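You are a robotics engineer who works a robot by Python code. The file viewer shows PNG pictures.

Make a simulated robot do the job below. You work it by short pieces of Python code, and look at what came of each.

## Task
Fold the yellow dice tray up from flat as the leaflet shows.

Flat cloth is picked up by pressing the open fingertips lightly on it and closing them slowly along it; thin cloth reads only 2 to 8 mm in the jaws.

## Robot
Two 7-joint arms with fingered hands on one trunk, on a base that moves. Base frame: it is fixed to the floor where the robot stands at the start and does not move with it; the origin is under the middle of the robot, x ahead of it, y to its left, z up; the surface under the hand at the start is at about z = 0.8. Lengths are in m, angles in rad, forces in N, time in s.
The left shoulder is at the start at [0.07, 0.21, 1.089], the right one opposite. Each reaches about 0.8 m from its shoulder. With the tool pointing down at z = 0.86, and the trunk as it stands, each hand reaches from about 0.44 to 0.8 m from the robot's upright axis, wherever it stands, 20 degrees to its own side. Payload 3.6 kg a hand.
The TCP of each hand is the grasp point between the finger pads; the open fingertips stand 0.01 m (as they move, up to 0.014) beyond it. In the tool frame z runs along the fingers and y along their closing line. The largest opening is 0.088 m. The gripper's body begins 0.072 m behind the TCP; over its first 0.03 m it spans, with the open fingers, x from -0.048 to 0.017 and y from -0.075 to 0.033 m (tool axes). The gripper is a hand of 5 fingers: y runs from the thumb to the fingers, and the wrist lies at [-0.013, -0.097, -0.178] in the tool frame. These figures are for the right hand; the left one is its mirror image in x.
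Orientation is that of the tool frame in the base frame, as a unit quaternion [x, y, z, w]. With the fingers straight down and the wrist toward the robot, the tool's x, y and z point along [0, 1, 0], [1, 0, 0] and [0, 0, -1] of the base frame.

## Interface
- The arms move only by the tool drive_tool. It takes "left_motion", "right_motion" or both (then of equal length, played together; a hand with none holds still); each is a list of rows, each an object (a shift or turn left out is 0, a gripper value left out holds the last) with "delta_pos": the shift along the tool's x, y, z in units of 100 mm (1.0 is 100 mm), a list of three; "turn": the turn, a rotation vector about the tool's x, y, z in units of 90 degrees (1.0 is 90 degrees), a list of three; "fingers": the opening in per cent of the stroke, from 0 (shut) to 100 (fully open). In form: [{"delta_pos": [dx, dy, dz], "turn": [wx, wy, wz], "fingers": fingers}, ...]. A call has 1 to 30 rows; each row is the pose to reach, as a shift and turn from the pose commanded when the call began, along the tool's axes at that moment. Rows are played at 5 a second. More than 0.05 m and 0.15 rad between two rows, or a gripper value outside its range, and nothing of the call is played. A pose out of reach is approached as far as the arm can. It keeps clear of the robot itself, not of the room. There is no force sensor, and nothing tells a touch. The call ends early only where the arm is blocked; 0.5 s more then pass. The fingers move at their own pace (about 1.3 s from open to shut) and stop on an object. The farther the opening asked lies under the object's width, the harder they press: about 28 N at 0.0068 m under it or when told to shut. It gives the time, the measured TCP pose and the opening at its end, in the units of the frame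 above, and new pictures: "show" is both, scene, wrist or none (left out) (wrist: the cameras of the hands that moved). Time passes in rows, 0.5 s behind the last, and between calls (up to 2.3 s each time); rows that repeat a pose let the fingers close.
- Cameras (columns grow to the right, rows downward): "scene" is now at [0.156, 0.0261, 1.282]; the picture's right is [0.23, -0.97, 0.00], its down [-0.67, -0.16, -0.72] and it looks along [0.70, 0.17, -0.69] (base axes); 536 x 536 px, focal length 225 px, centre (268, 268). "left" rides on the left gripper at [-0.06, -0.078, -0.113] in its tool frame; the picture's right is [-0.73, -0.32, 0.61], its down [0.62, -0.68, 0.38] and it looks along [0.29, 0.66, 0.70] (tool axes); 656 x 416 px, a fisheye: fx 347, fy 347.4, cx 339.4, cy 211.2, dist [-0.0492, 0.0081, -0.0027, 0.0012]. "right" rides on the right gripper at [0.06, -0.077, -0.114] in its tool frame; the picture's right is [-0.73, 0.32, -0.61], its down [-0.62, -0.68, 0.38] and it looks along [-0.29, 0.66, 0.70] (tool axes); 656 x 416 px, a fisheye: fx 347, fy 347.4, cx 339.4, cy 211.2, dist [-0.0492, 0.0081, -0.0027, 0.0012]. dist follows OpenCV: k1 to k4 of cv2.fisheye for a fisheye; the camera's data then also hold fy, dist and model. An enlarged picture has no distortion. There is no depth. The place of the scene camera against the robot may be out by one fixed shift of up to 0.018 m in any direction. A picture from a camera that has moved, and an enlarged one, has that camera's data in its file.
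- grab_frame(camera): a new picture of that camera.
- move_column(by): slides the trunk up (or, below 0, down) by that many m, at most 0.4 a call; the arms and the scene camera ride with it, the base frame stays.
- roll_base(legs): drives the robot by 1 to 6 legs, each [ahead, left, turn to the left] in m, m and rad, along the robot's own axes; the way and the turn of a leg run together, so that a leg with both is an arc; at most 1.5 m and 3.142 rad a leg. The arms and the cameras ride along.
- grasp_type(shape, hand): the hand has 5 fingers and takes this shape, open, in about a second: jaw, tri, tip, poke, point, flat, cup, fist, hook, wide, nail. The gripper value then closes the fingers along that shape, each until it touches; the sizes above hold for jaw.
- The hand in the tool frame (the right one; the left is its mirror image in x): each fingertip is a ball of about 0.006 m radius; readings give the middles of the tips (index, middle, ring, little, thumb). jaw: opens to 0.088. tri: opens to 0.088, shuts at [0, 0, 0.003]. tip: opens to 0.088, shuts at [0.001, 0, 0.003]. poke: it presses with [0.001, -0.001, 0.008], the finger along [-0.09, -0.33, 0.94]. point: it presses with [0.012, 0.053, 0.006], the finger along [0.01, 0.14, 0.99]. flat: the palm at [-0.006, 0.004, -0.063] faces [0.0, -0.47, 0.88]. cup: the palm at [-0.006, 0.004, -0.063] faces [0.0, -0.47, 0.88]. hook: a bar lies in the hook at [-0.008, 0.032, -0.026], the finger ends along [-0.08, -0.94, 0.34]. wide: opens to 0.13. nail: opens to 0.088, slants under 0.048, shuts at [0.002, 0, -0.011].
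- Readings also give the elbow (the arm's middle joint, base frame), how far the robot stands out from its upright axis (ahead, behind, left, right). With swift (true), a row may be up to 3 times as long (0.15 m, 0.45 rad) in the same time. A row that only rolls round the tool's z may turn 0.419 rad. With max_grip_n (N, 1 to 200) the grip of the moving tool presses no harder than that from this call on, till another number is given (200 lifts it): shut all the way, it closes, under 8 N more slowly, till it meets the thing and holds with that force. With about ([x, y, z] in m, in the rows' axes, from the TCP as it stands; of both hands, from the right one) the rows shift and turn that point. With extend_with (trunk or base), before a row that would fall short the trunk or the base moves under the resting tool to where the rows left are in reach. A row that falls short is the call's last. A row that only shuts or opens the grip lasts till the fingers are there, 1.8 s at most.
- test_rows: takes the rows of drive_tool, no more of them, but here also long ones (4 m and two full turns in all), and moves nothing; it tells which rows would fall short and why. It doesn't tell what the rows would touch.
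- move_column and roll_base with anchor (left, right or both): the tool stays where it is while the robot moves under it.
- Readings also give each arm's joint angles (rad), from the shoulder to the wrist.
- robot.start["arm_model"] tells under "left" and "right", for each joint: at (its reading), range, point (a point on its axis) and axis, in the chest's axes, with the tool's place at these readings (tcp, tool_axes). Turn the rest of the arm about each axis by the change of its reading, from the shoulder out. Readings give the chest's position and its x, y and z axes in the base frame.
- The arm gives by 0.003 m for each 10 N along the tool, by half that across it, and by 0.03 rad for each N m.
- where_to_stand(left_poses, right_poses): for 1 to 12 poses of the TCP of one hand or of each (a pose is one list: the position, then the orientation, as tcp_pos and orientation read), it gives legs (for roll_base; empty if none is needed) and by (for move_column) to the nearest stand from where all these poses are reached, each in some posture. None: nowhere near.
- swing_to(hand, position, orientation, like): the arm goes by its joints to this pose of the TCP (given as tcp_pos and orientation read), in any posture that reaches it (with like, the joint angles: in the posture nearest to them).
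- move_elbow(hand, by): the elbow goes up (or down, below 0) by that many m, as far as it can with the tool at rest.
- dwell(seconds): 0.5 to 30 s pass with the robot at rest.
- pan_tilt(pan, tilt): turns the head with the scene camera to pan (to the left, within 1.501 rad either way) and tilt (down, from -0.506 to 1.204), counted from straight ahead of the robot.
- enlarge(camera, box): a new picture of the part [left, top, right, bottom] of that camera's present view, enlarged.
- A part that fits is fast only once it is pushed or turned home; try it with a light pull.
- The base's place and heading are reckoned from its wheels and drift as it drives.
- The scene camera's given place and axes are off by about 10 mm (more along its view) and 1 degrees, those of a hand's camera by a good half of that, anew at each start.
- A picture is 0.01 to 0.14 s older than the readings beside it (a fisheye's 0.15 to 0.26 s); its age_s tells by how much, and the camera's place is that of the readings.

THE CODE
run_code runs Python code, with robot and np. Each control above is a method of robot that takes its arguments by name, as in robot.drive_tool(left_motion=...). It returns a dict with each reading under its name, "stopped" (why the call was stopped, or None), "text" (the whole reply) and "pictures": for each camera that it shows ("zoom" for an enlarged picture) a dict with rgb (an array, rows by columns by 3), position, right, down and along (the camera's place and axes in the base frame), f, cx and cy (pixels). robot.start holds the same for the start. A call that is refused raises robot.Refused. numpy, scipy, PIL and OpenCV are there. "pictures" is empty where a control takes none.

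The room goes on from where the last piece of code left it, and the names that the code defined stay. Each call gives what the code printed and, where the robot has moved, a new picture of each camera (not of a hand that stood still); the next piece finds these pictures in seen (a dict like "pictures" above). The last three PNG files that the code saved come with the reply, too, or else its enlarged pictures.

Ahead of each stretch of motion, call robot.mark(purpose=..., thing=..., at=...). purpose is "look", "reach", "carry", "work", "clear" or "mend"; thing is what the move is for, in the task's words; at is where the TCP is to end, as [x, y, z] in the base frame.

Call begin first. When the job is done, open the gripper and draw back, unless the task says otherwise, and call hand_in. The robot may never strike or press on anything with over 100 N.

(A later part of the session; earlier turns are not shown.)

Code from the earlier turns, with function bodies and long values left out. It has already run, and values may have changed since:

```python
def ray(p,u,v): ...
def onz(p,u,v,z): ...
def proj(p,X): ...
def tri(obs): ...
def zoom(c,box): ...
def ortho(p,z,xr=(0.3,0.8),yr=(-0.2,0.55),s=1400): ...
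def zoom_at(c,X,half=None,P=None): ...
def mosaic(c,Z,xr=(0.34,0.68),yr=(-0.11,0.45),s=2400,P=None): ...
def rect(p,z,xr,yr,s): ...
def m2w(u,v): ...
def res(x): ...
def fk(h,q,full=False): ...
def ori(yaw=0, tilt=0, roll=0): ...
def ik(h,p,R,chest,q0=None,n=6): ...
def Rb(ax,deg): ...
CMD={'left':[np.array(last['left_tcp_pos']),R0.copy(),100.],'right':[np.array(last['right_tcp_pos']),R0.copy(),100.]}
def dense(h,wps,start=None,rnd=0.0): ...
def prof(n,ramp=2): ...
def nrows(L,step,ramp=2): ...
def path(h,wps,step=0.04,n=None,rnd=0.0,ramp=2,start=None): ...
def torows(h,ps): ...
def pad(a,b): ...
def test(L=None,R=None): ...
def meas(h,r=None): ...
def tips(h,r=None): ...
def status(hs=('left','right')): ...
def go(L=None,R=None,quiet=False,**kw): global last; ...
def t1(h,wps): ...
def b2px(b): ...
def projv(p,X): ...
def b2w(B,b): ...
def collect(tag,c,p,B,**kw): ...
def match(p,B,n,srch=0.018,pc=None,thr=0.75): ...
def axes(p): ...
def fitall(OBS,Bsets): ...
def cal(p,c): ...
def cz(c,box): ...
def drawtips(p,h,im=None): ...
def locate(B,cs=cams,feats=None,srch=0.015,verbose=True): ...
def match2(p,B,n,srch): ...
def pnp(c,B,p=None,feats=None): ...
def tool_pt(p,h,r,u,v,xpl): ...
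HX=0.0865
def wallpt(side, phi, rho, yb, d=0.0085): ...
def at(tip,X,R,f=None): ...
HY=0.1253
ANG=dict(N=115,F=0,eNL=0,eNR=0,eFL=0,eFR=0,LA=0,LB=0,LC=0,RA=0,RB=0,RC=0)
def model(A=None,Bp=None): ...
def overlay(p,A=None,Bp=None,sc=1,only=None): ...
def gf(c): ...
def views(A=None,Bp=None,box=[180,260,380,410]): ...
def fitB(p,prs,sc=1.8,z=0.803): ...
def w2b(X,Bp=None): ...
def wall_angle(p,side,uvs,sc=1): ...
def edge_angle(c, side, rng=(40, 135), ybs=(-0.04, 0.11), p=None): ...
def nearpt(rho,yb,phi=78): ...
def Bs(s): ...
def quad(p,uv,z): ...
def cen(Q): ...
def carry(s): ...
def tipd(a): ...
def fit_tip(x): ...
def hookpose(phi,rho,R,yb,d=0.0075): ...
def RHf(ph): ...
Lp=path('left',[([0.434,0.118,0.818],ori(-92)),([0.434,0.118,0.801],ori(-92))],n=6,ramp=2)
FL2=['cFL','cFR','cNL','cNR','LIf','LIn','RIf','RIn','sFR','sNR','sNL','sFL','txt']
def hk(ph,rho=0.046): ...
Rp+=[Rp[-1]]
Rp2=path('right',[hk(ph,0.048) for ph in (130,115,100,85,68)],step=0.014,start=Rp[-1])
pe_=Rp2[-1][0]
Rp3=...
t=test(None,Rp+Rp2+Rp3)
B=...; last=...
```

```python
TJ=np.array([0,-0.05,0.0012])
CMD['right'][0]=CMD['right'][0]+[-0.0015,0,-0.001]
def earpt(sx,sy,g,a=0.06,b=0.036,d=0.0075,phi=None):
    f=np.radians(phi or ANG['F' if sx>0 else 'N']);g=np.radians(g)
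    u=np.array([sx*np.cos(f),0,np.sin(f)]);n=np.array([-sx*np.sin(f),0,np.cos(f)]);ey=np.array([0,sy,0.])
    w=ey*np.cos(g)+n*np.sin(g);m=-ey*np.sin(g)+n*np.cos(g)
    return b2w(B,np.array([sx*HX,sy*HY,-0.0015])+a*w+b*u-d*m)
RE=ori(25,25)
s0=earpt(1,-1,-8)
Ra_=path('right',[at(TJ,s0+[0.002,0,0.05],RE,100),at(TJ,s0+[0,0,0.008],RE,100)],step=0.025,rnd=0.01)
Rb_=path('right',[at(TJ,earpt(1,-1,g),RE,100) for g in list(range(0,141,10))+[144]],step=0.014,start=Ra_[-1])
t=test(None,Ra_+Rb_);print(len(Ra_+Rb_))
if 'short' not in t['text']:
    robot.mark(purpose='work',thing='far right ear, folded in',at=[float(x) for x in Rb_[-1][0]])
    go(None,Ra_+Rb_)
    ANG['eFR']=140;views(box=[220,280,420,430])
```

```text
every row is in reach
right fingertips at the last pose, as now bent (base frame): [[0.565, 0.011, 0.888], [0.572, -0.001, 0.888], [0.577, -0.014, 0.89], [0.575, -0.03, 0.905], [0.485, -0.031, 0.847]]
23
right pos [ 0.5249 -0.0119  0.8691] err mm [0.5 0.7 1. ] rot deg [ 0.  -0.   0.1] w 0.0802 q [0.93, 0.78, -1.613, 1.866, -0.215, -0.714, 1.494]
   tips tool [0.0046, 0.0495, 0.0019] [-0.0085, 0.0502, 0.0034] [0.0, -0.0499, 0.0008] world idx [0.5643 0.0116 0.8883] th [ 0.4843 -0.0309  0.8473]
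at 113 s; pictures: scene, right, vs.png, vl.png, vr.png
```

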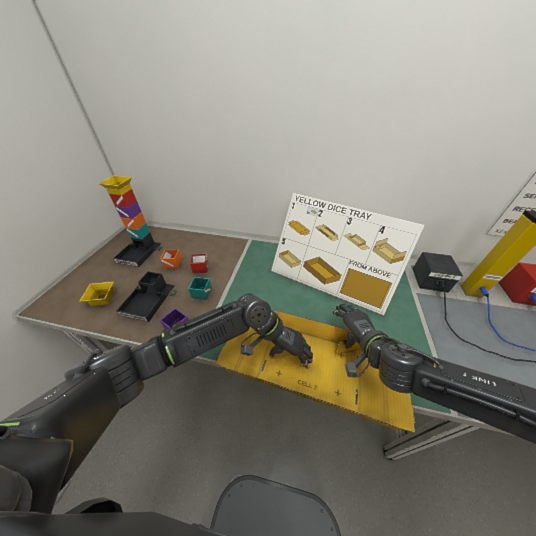

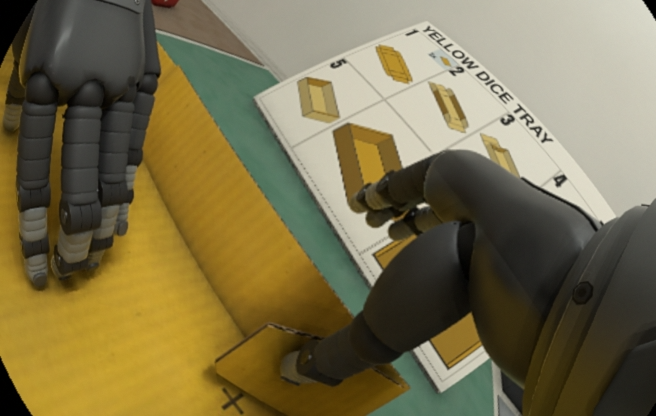

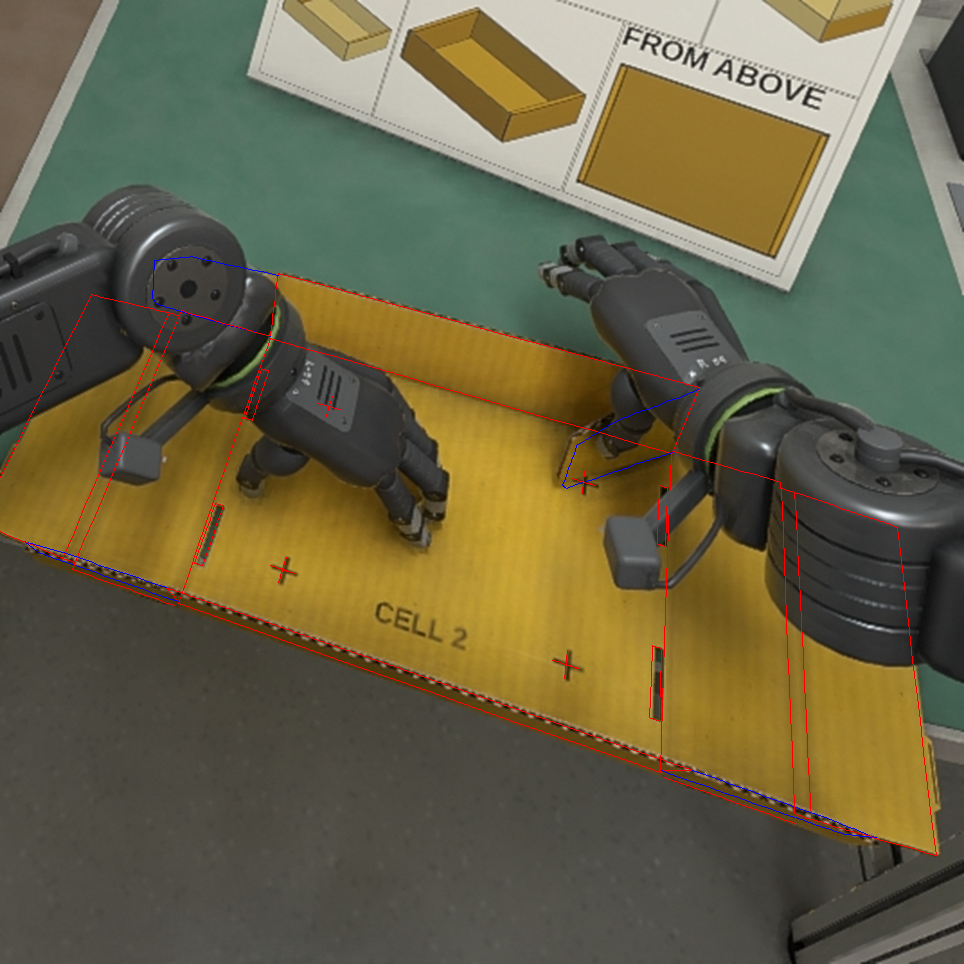

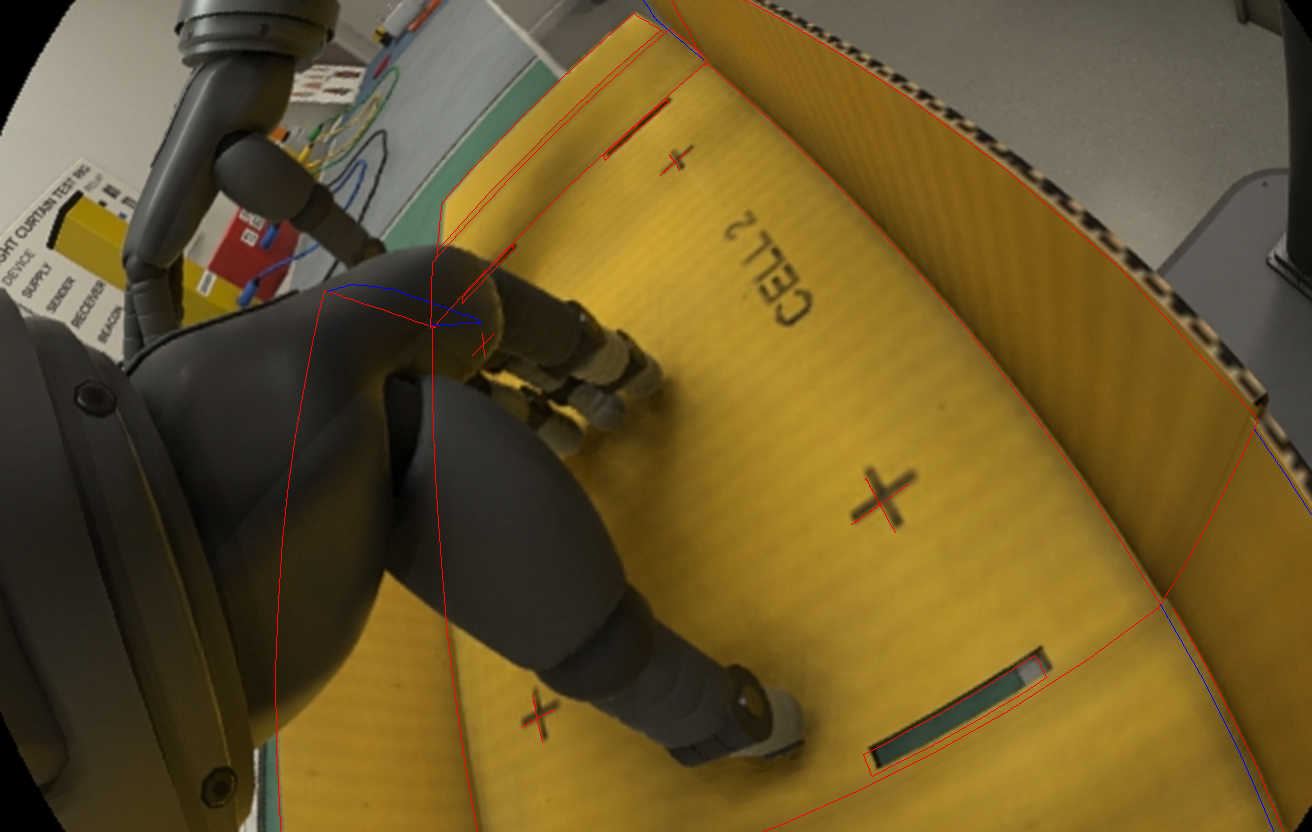

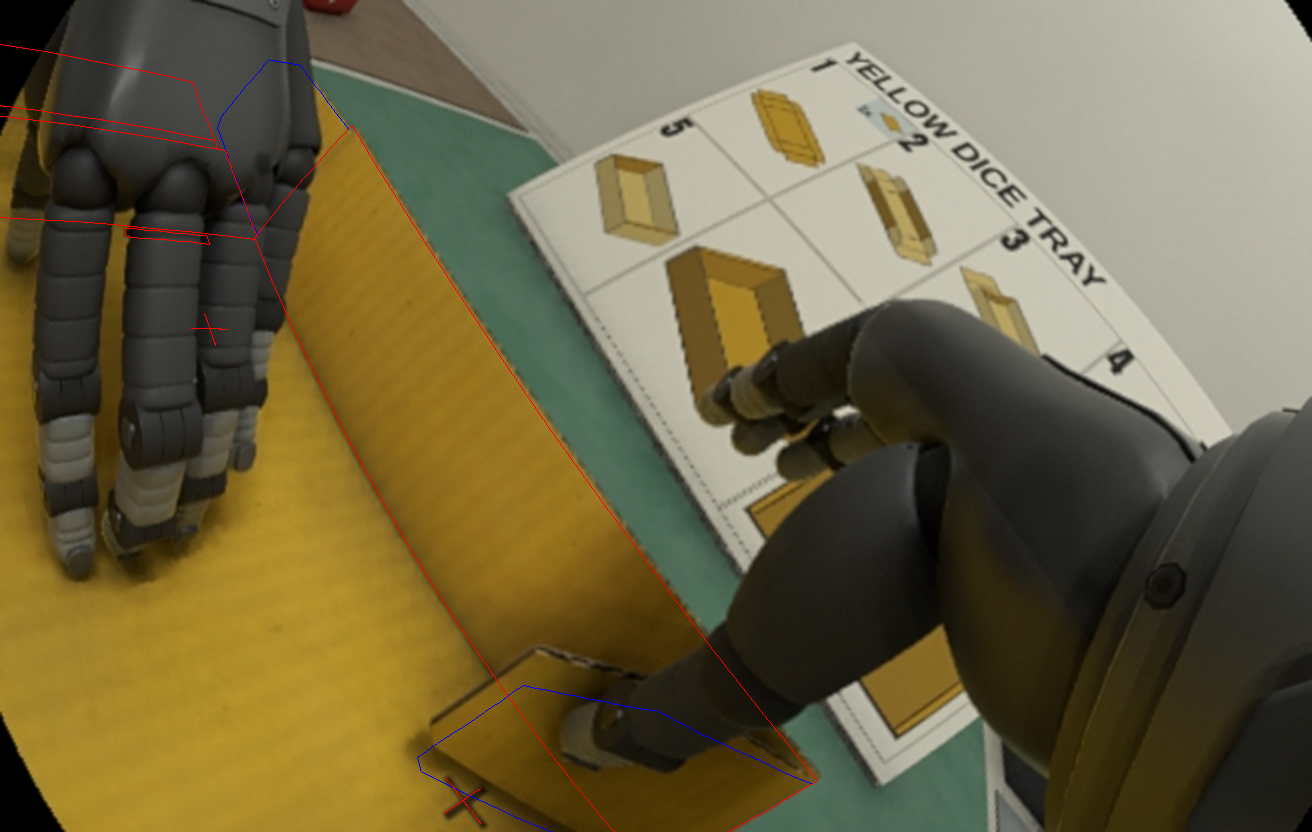

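```python
RE2=ori(40,25)
s0=earpt(-1,-1,-9)
w=[at(TJ,earpt(1,-1,g),RE,100) for g in (125,105,88,72)]
e0=earpt(1,-1,68)
w+=[at(TJ,e0+[-0.005,-0.012,0.008],RE,100),at(TJ,b2w(B,[-0.04,-0.175,0.076]),ori(32,25),100),at(TJ,s0+[-0.002,0,0.04],RE2,100),at(TJ,s0+[0,0,0.006],RE2,100)]
Ra_=path('right',w,step=0.022,rnd=0.004)
Rb_=path('right',[at(TJ,earpt(-1,-1,g),ori(40-15*g/150,25),100) for g in list(range(0,141,10))+[148]],step=0.015,start=Ra_[-1])
t=test(None,(Ra_+Rb_)[:30]);print(len(Ra_),len(Rb_))
print(np.array([w2b(p+R@TJ) for p,R,f in Ra_]).round(3))
```

```text
every row is in reach
right fingertips at the last pose, as now bent (base frame): [[0.453, 0.026, 0.888], [0.46, 0.013, 0.887], [0.465, 0.0, 0.89], [0.463, -0.015, 0.905], [0.376, -0.015, 0.847]]
16 13
[[ 0.05  -0.087  0.044]
 [ 0.043 -0.098  0.046]
 [ 0.037 -0.118  0.047]
 [ 0.038 -0.138  0.047]
 [ 0.04  -0.158  0.049]
 [ 0.03  -0.168  0.056]
 [ 0.01  -0.17   0.062]
 [-0.009 -0.172  0.067]
 [-0.028 -0.174  0.073]
 [-0.048 -0.176  0.075]
 [-0.067 -0.178  0.074]
 [-0.087 -0.181  0.072]
 [-0.106 -0.183  0.07 ]
 [-0.113 -0.184  0.056]
 [-0.112 -0.183  0.042]
 [-0.112 -0.183  0.035]]
at 115 s; pictures: scene
```

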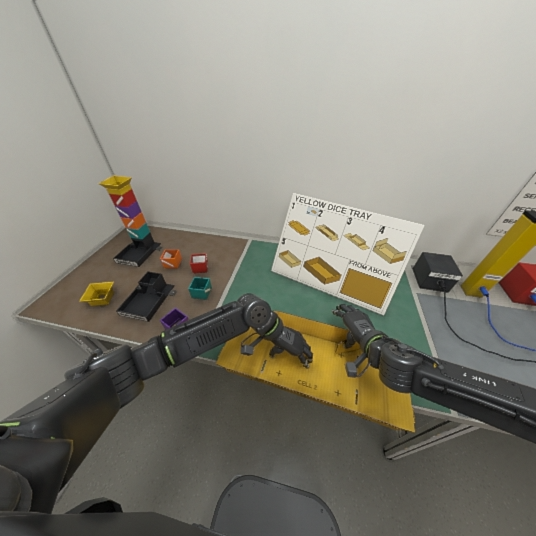

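```python
robot.mark(purpose='work',thing='near right ear, folded in',at=[float(x) for x in Rb_[-1][0]])
go(None,Ra_+Rb_)
ANG['eFR']=80;ANG['eNR']=146
B=locate(B,feats=FL2,srch=0.008,verbose=False);print(B);views(box=[220,280,420,430])
```

```text
right pos [0.4148 0.0016 0.8691] err mm [2.1 0.3 1.2] rot deg [ 0.1  0.1 -0.2] w 0.0827 q [0.761, 0.857, -1.658, 2.183, -0.414, -0.977, 1.518]
   tips tool [0.0046, 0.0495, 0.0019] [-0.0085, 0.0502, 0.0034] [0.0001, -0.05, 0.001] world idx [0.4543 0.025  0.8883] th [ 0.374  -0.0172  0.8471]
[ 0.4384  0.0547  0.803  -0.098 ]
at 123 s; pictures: scene, right, vs.png, vl.png, vr.png
```

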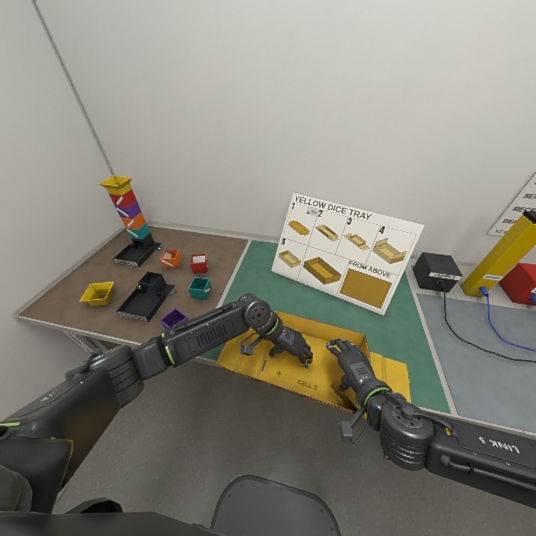

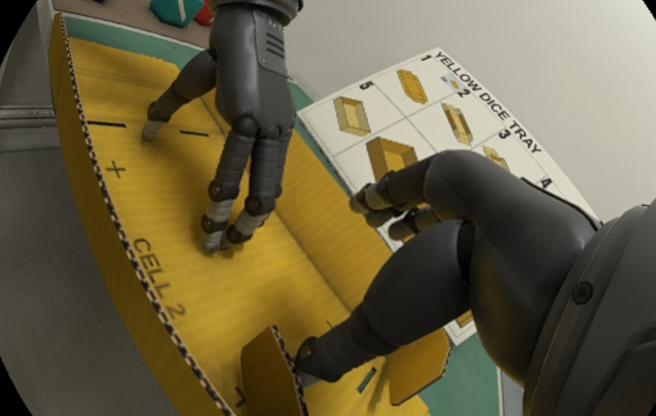

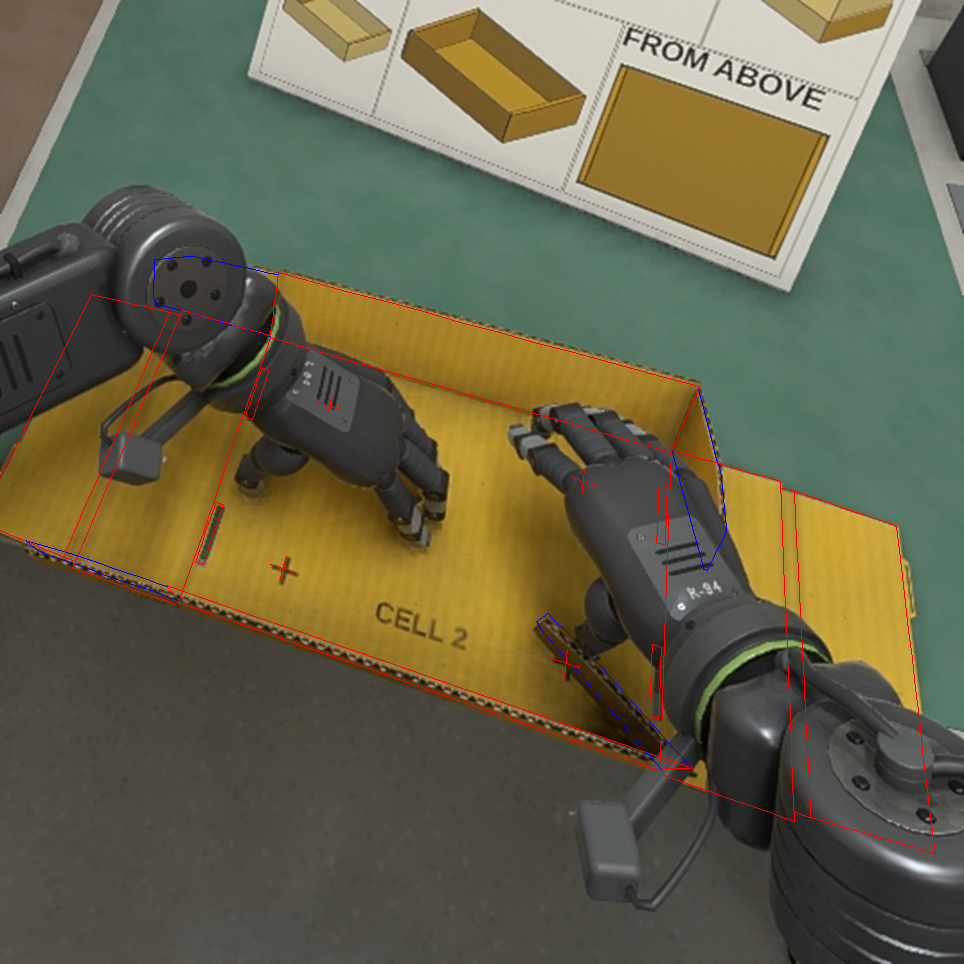

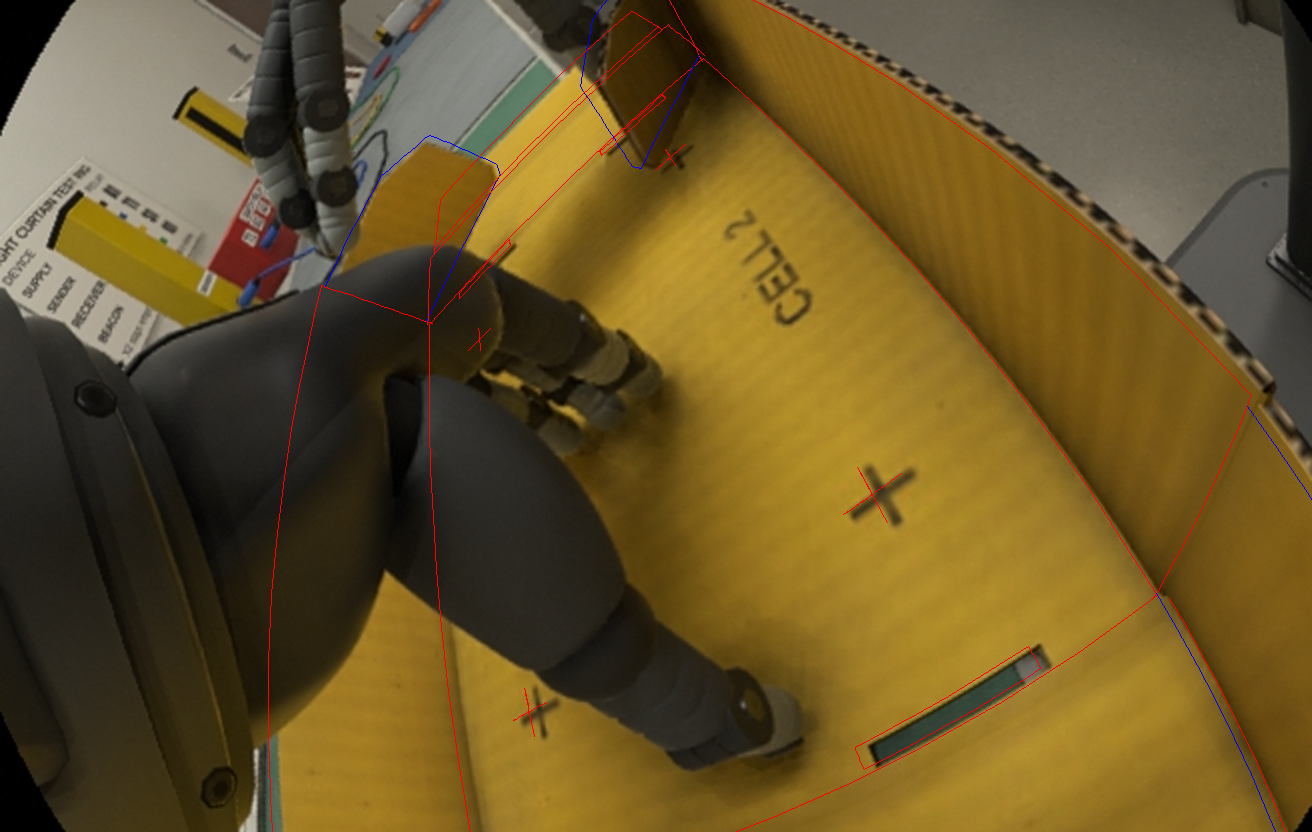

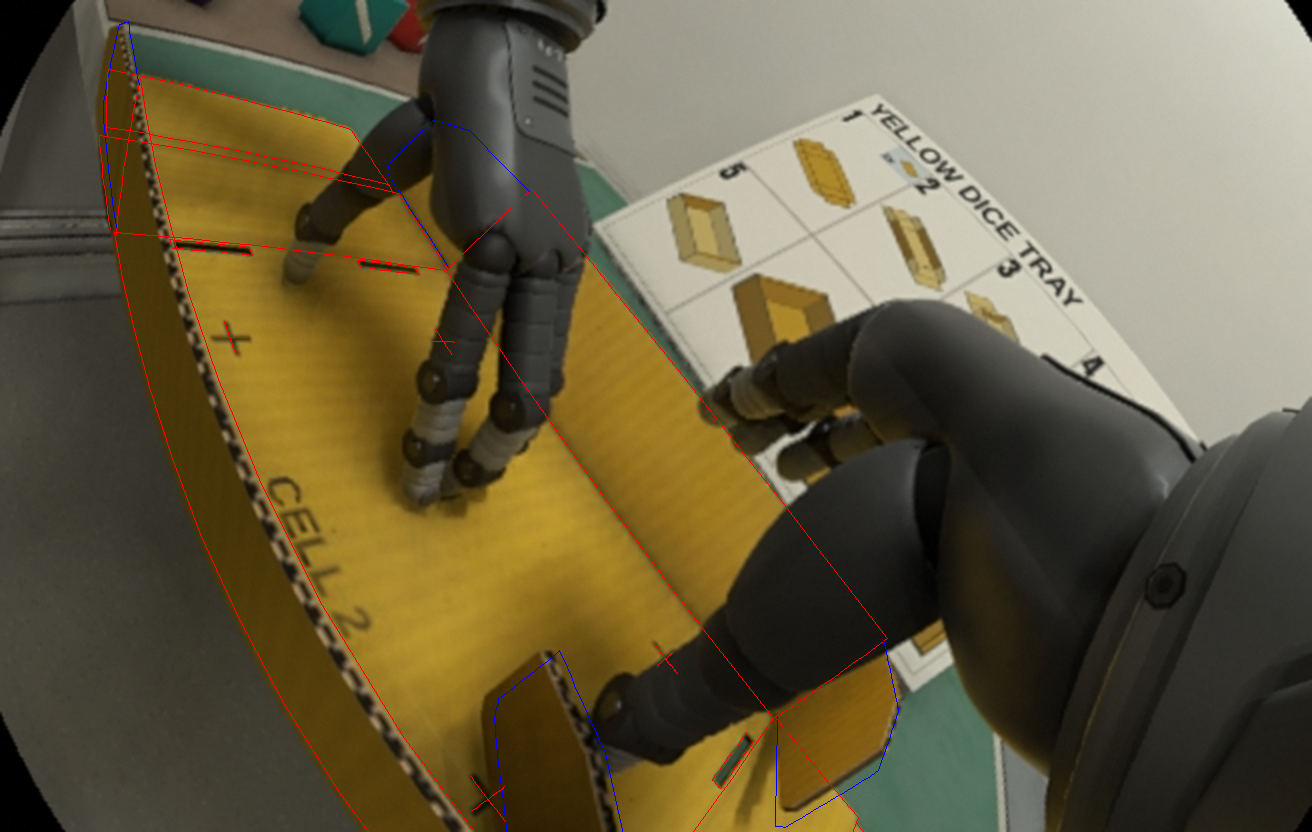

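```python
yB=np.degrees(B[3]);ANG['N']=76;ANG['F']=77
RE3=ori(25,25)
RHOLD=ori(86+yB)
w=[at(TJ,earpt(-1,-1,125),RE3,100),at(TJ,earpt(-1,-1,105)+[0,0,0.004],RE3,100),at(TJ,earpt(-1,-1,85)+[0,0,0.016],ori(28,24),100),at(TJ,earpt(-1,-1,82)+[0,0,0.04],ori(38,20),100),
   at(TJ,b2w(B,[-0.008,-0.102,0.084]),ori(62,8),100),at(TJ,b2w(B,[-0.005,-0.100,0.045]),RHOLD,100),at(TJ,b2w(B,[-0.005,-0.100,0.02]),RHOLD,100)]
Ra_=path('right',w,step=0.03,rnd=0.006)
pRH=Ra_[-1][0].copy();pRH[2]=0.8055
Ra_+=path('right',[(pRH,)],n=4,ramp=1,start=Ra_[-1])
LE=ori(-32,25);s0=earpt(1,1,-9)
pc=CMD['left'][0]
w=[([pc[0],pc[1],0.83],),([pc[0]+0.01,pc[1]+0.02,0.885],ori(-80,6)),at(TJ,s0+[0.002,0,0.05],LE,100),at(TJ,s0+[0,0,0.006],LE,100)]
La_=[list(CMD['left'])]*4+path('left',w,step=0.03,rnd=0.008)
print(len(La_),len(Ra_));t=test(*pad(La_,Ra_))
print(np.array([w2b(p+R@TJ) for p,R,f in La_]).round(3))
```

```text
21 21
every row is in reach
left fingertips at the last pose, as now bent (base frame): [[0.64, 0.174, 0.88], [0.648, 0.186, 0.88], [0.656, 0.197, 0.882], [0.653, 0.214, 0.896], [0.566, 0.225, 0.841]]
right fingertips at the last pose, as now bent (base frame): [[0.437, 0.055, 0.805], [0.451, 0.053, 0.804], [0.465, 0.051, 0.807], [0.477, 0.048, 0.824], [0.425, -0.04, 0.806]]
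[[-0.014  0.112 -0.003]
 [-0.014  0.112 -0.003]
 [-0.014  0.112 -0.003]
 [-0.014  0.112 -0.003]
 [-0.014  0.112  0.007]
 [-0.013  0.113  0.025]
 [-0.015  0.12   0.045]
 [-0.015  0.127  0.065]
 [-0.011  0.134  0.076]
 [ 0.001  0.141  0.076]
 [ 0.013  0.147  0.077]
 [ 0.026  0.152  0.077]
 [ 0.038  0.158  0.077]
 [ 0.051  0.163  0.078]
 [ 0.064  0.168  0.078]
 [ 0.078  0.173  0.078]
 [ 0.091  0.177  0.079]
 [ 0.105  0.181  0.079]
 [ 0.112  0.183  0.065]
 [ 0.111  0.183  0.046]
 [ 0.111  0.183  0.036]]
at 125 s; pictures: scene, right
```

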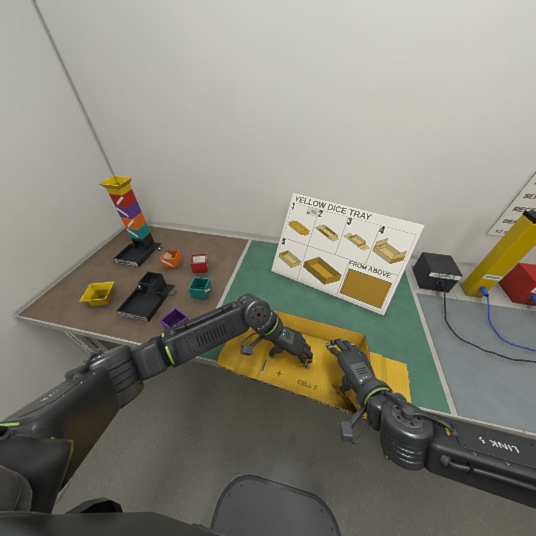

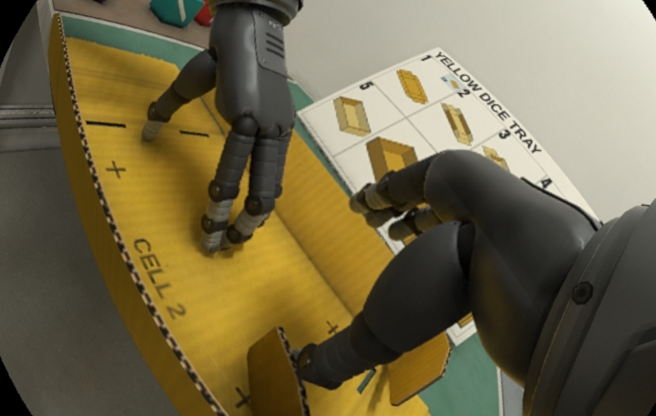

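```python
robot.mark(purpose='reach',thing='floor (right hand) and far left ear (left hand)',at=[float(x) for x in La_[-1][0]])
go(La_,Ra_)
ANG['eNR']=80;ANG['eFR']=78
B=locate(B,feats=FL2,srch=0.008,verbose=False);print(B);views(box=[205,280,425,440])
```

```text
left pos [0.605  0.2036 0.8615] err mm [0.3 1.  0.5] rot deg [-0.2  0.2  0. ] w 0.0876 q [0.407, 0.501, -0.569, 1.501, 0.808, -0.538, -0.204]
   tips tool [-0.005, 0.0496, 0.0016] [0.0095, 0.0497, 0.0032] [0.0004, -0.0495, 0.0009] world idx [0.6411 0.1752 0.881 ] th [0.5674 0.2274 0.8398]
right pos [0.4338 0.0068 0.8109] err mm [1.8 1.8 5.4] rot deg [ 0.8 -0.1 -0.3] w 0.0815 q [0.801, 0.702, -1.358, 1.696, 1.306, -0.757, -0.579]
   tips tool [0.0046, 0.0495, 0.0019] [-0.0097, 0.0509, 0.0016] [0.0001, -0.05, 0.001] world idx [0.4378 0.0564 0.8097] th [ 0.4251 -0.0424  0.8092]
[ 0.4382  0.0542  0.803  -0.0976]
at 132 s; pictures: scene, right, left, vs.png, vl.png, vr.png
```

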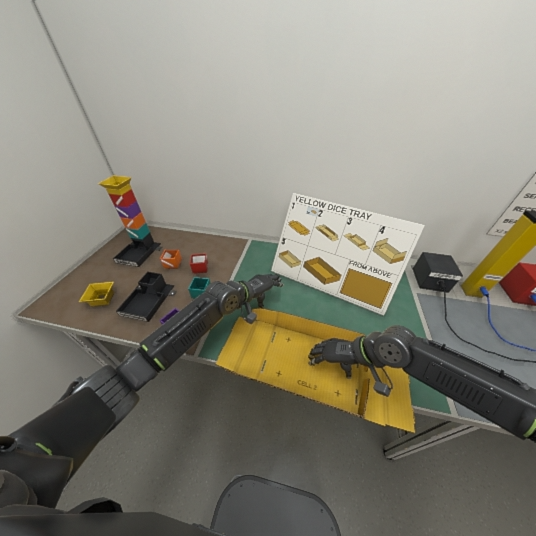

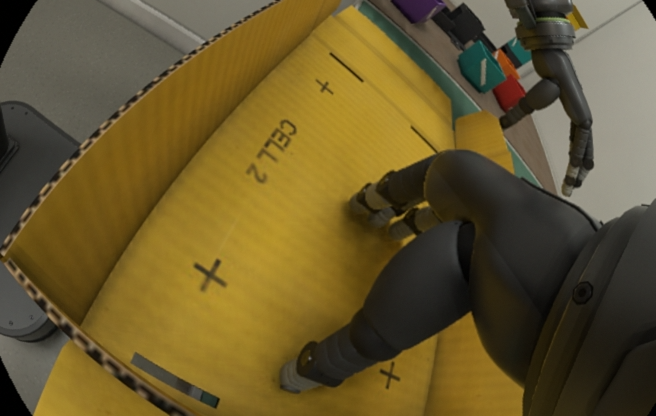

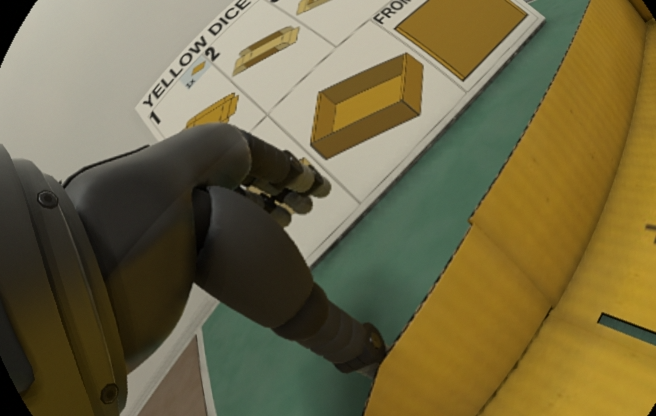

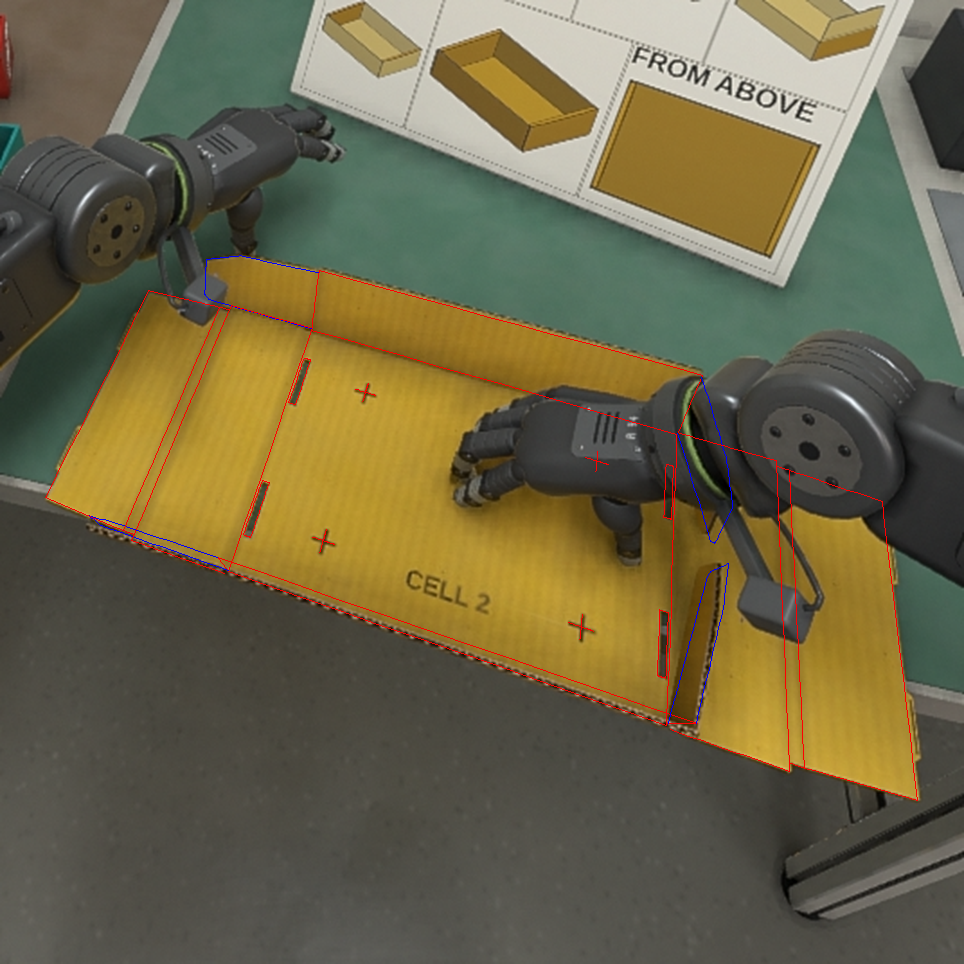

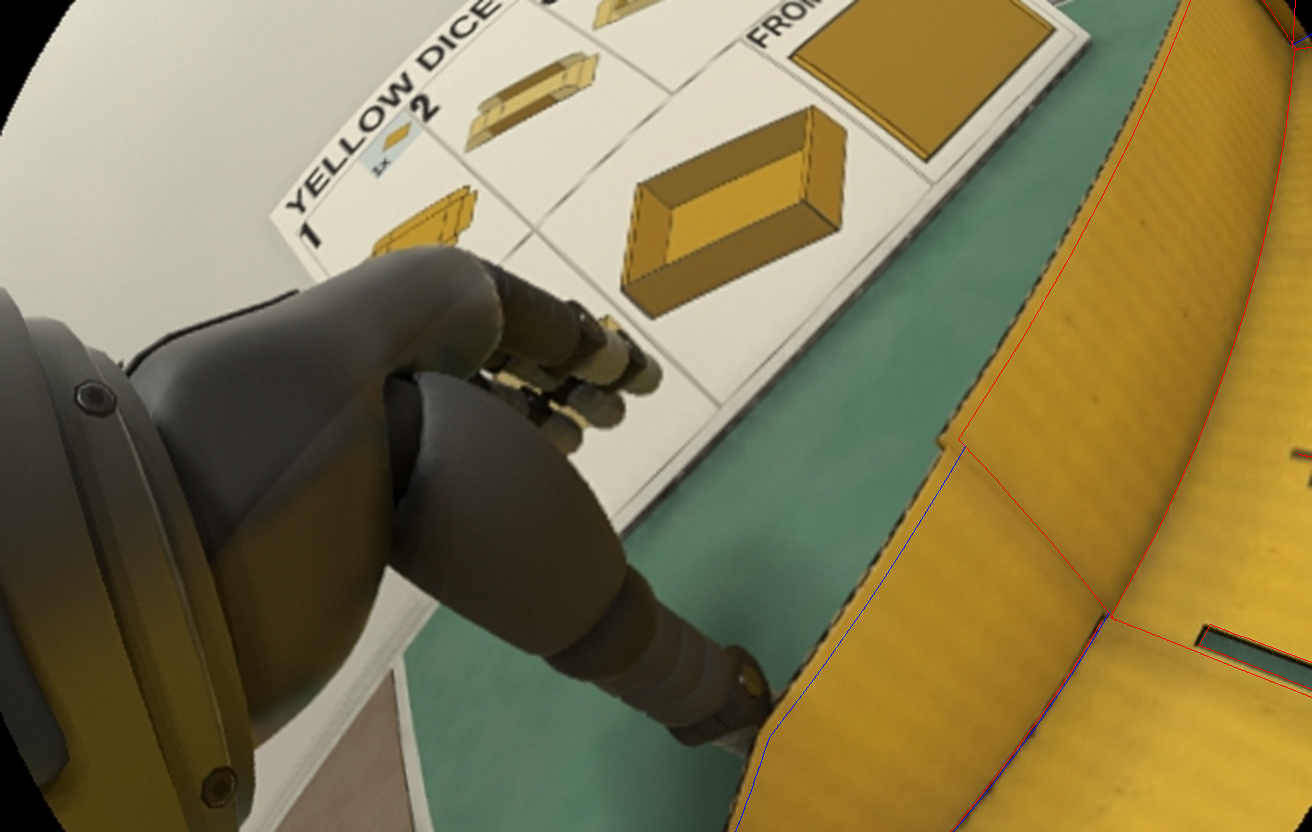

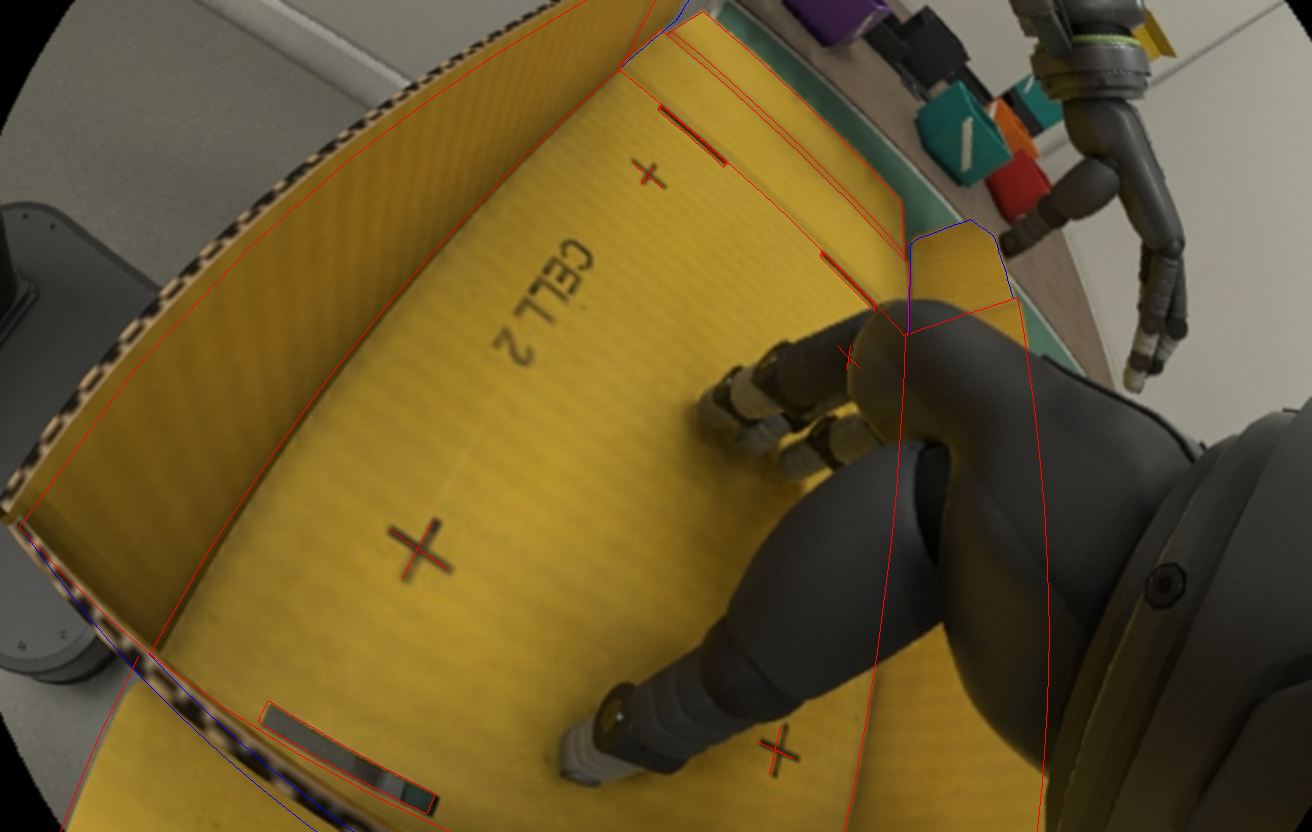

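```python
ANG['N']=75;ANG['F']=75
LE2=ori(-48,25);LE3=ori(-34,25)
L1=path('left',[at(TJ,earpt(1,1,g),LE,100) for g in list(range(0,141,10))+[149]],step=0.015)
s0=earpt(-1,1,-9);e0=earpt(1,1,68)
w=[at(TJ,earpt(1,1,g),LE,100) for g in (125,105,88,72)]
w+=[at(TJ,e0+[-0.005,0.012,0.008],LE,100),at(TJ,b2w(B,[-0.04,0.175,0.076]),ori(-40,25),100),at(TJ,s0+[-0.002,0,0.04],LE2,100),at(TJ,s0+[0,0,0.006],LE2,100)]
L2=path('left',w,step=0.022,rnd=0.004,start=L1[-1])
L3=path('left',[at(TJ,earpt(-1,1,g),ori(-48+14*g/150,25),100) for g in list(range(0,141,10))+[149]],step=0.015,start=L2[-1])
L4=path('left',[at(TJ,earpt(-1,1,g),LE3,100) for g in (125,105,88,72)]+[at(TJ,earpt(-1,1,55),ori(-38,25),100)],step=0.02,start=L3[-1])
print(len(L1),len(L2),len(L3),len(L4));t=test((L1+L2+L3+L4)[1::2],None)
if 'short' not in t['text']:
    robot.mark(purpose='work',thing='far left ear, folded in',at=[float(x) for x in L1[-1][0]])
    go(L1+L2,None)
    robot.mark(purpose='work',thing='near left ear, folded in',at=[float(x) for x in L3[-1][0]])
    go(L3+L4,None)
    ANG['eFL']=81;ANG['eNL']=81
    B=locate(B,feats=FL2,srch=0.008,verbose=False);print(B);views(box=[205,280,425,440])
```

```text
14 16 13 8
every row is in reach
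left fingertips at the last pose, as now bent (base frame): [[0.472, 0.162, 0.89], [0.482, 0.173, 0.89], [0.49, 0.184, 0.892], [0.489, 0.201, 0.905], [0.403, 0.221, 0.849]]
left pos [0.373  0.213  0.8579] err mm [-1.5 -1.3 -2.2] rot deg [ 0.2 -0.   0.3] w 0.0817 q [-0.202, 0.979, -0.52, 2.155, 0.82, -0.312, -0.18]
   tips tool [-0.005, 0.0496, 0.0016] [0.0095, 0.0497, 0.0032] [0.0004, -0.0495, 0.0009] world idx [0.4    0.1758 0.8773] th [0.3434 0.2463 0.8363]
left pos [0.4344 0.1964 0.8704] err mm [-3.  -0.4  0.3] rot deg [-0.1  0.1 -0. ] w 0.0822 q [-0.101, 0.716, -0.436, 2.1, 0.6, -0.55, -0.021]
   tips tool [-0.005, 0.0496, 0.0016] [0.0095, 0.0497, 0.0032] [0.0004, -0.0495, 0.0009] world idx [0.4673 0.1644 0.8899] th [0.3996 0.2241 0.8487]
[ 0.4385  0.0544  0.803  -0.1045]
at 144 s; pictures: scene, right, left, vs.png, vl.png, vr.png
```

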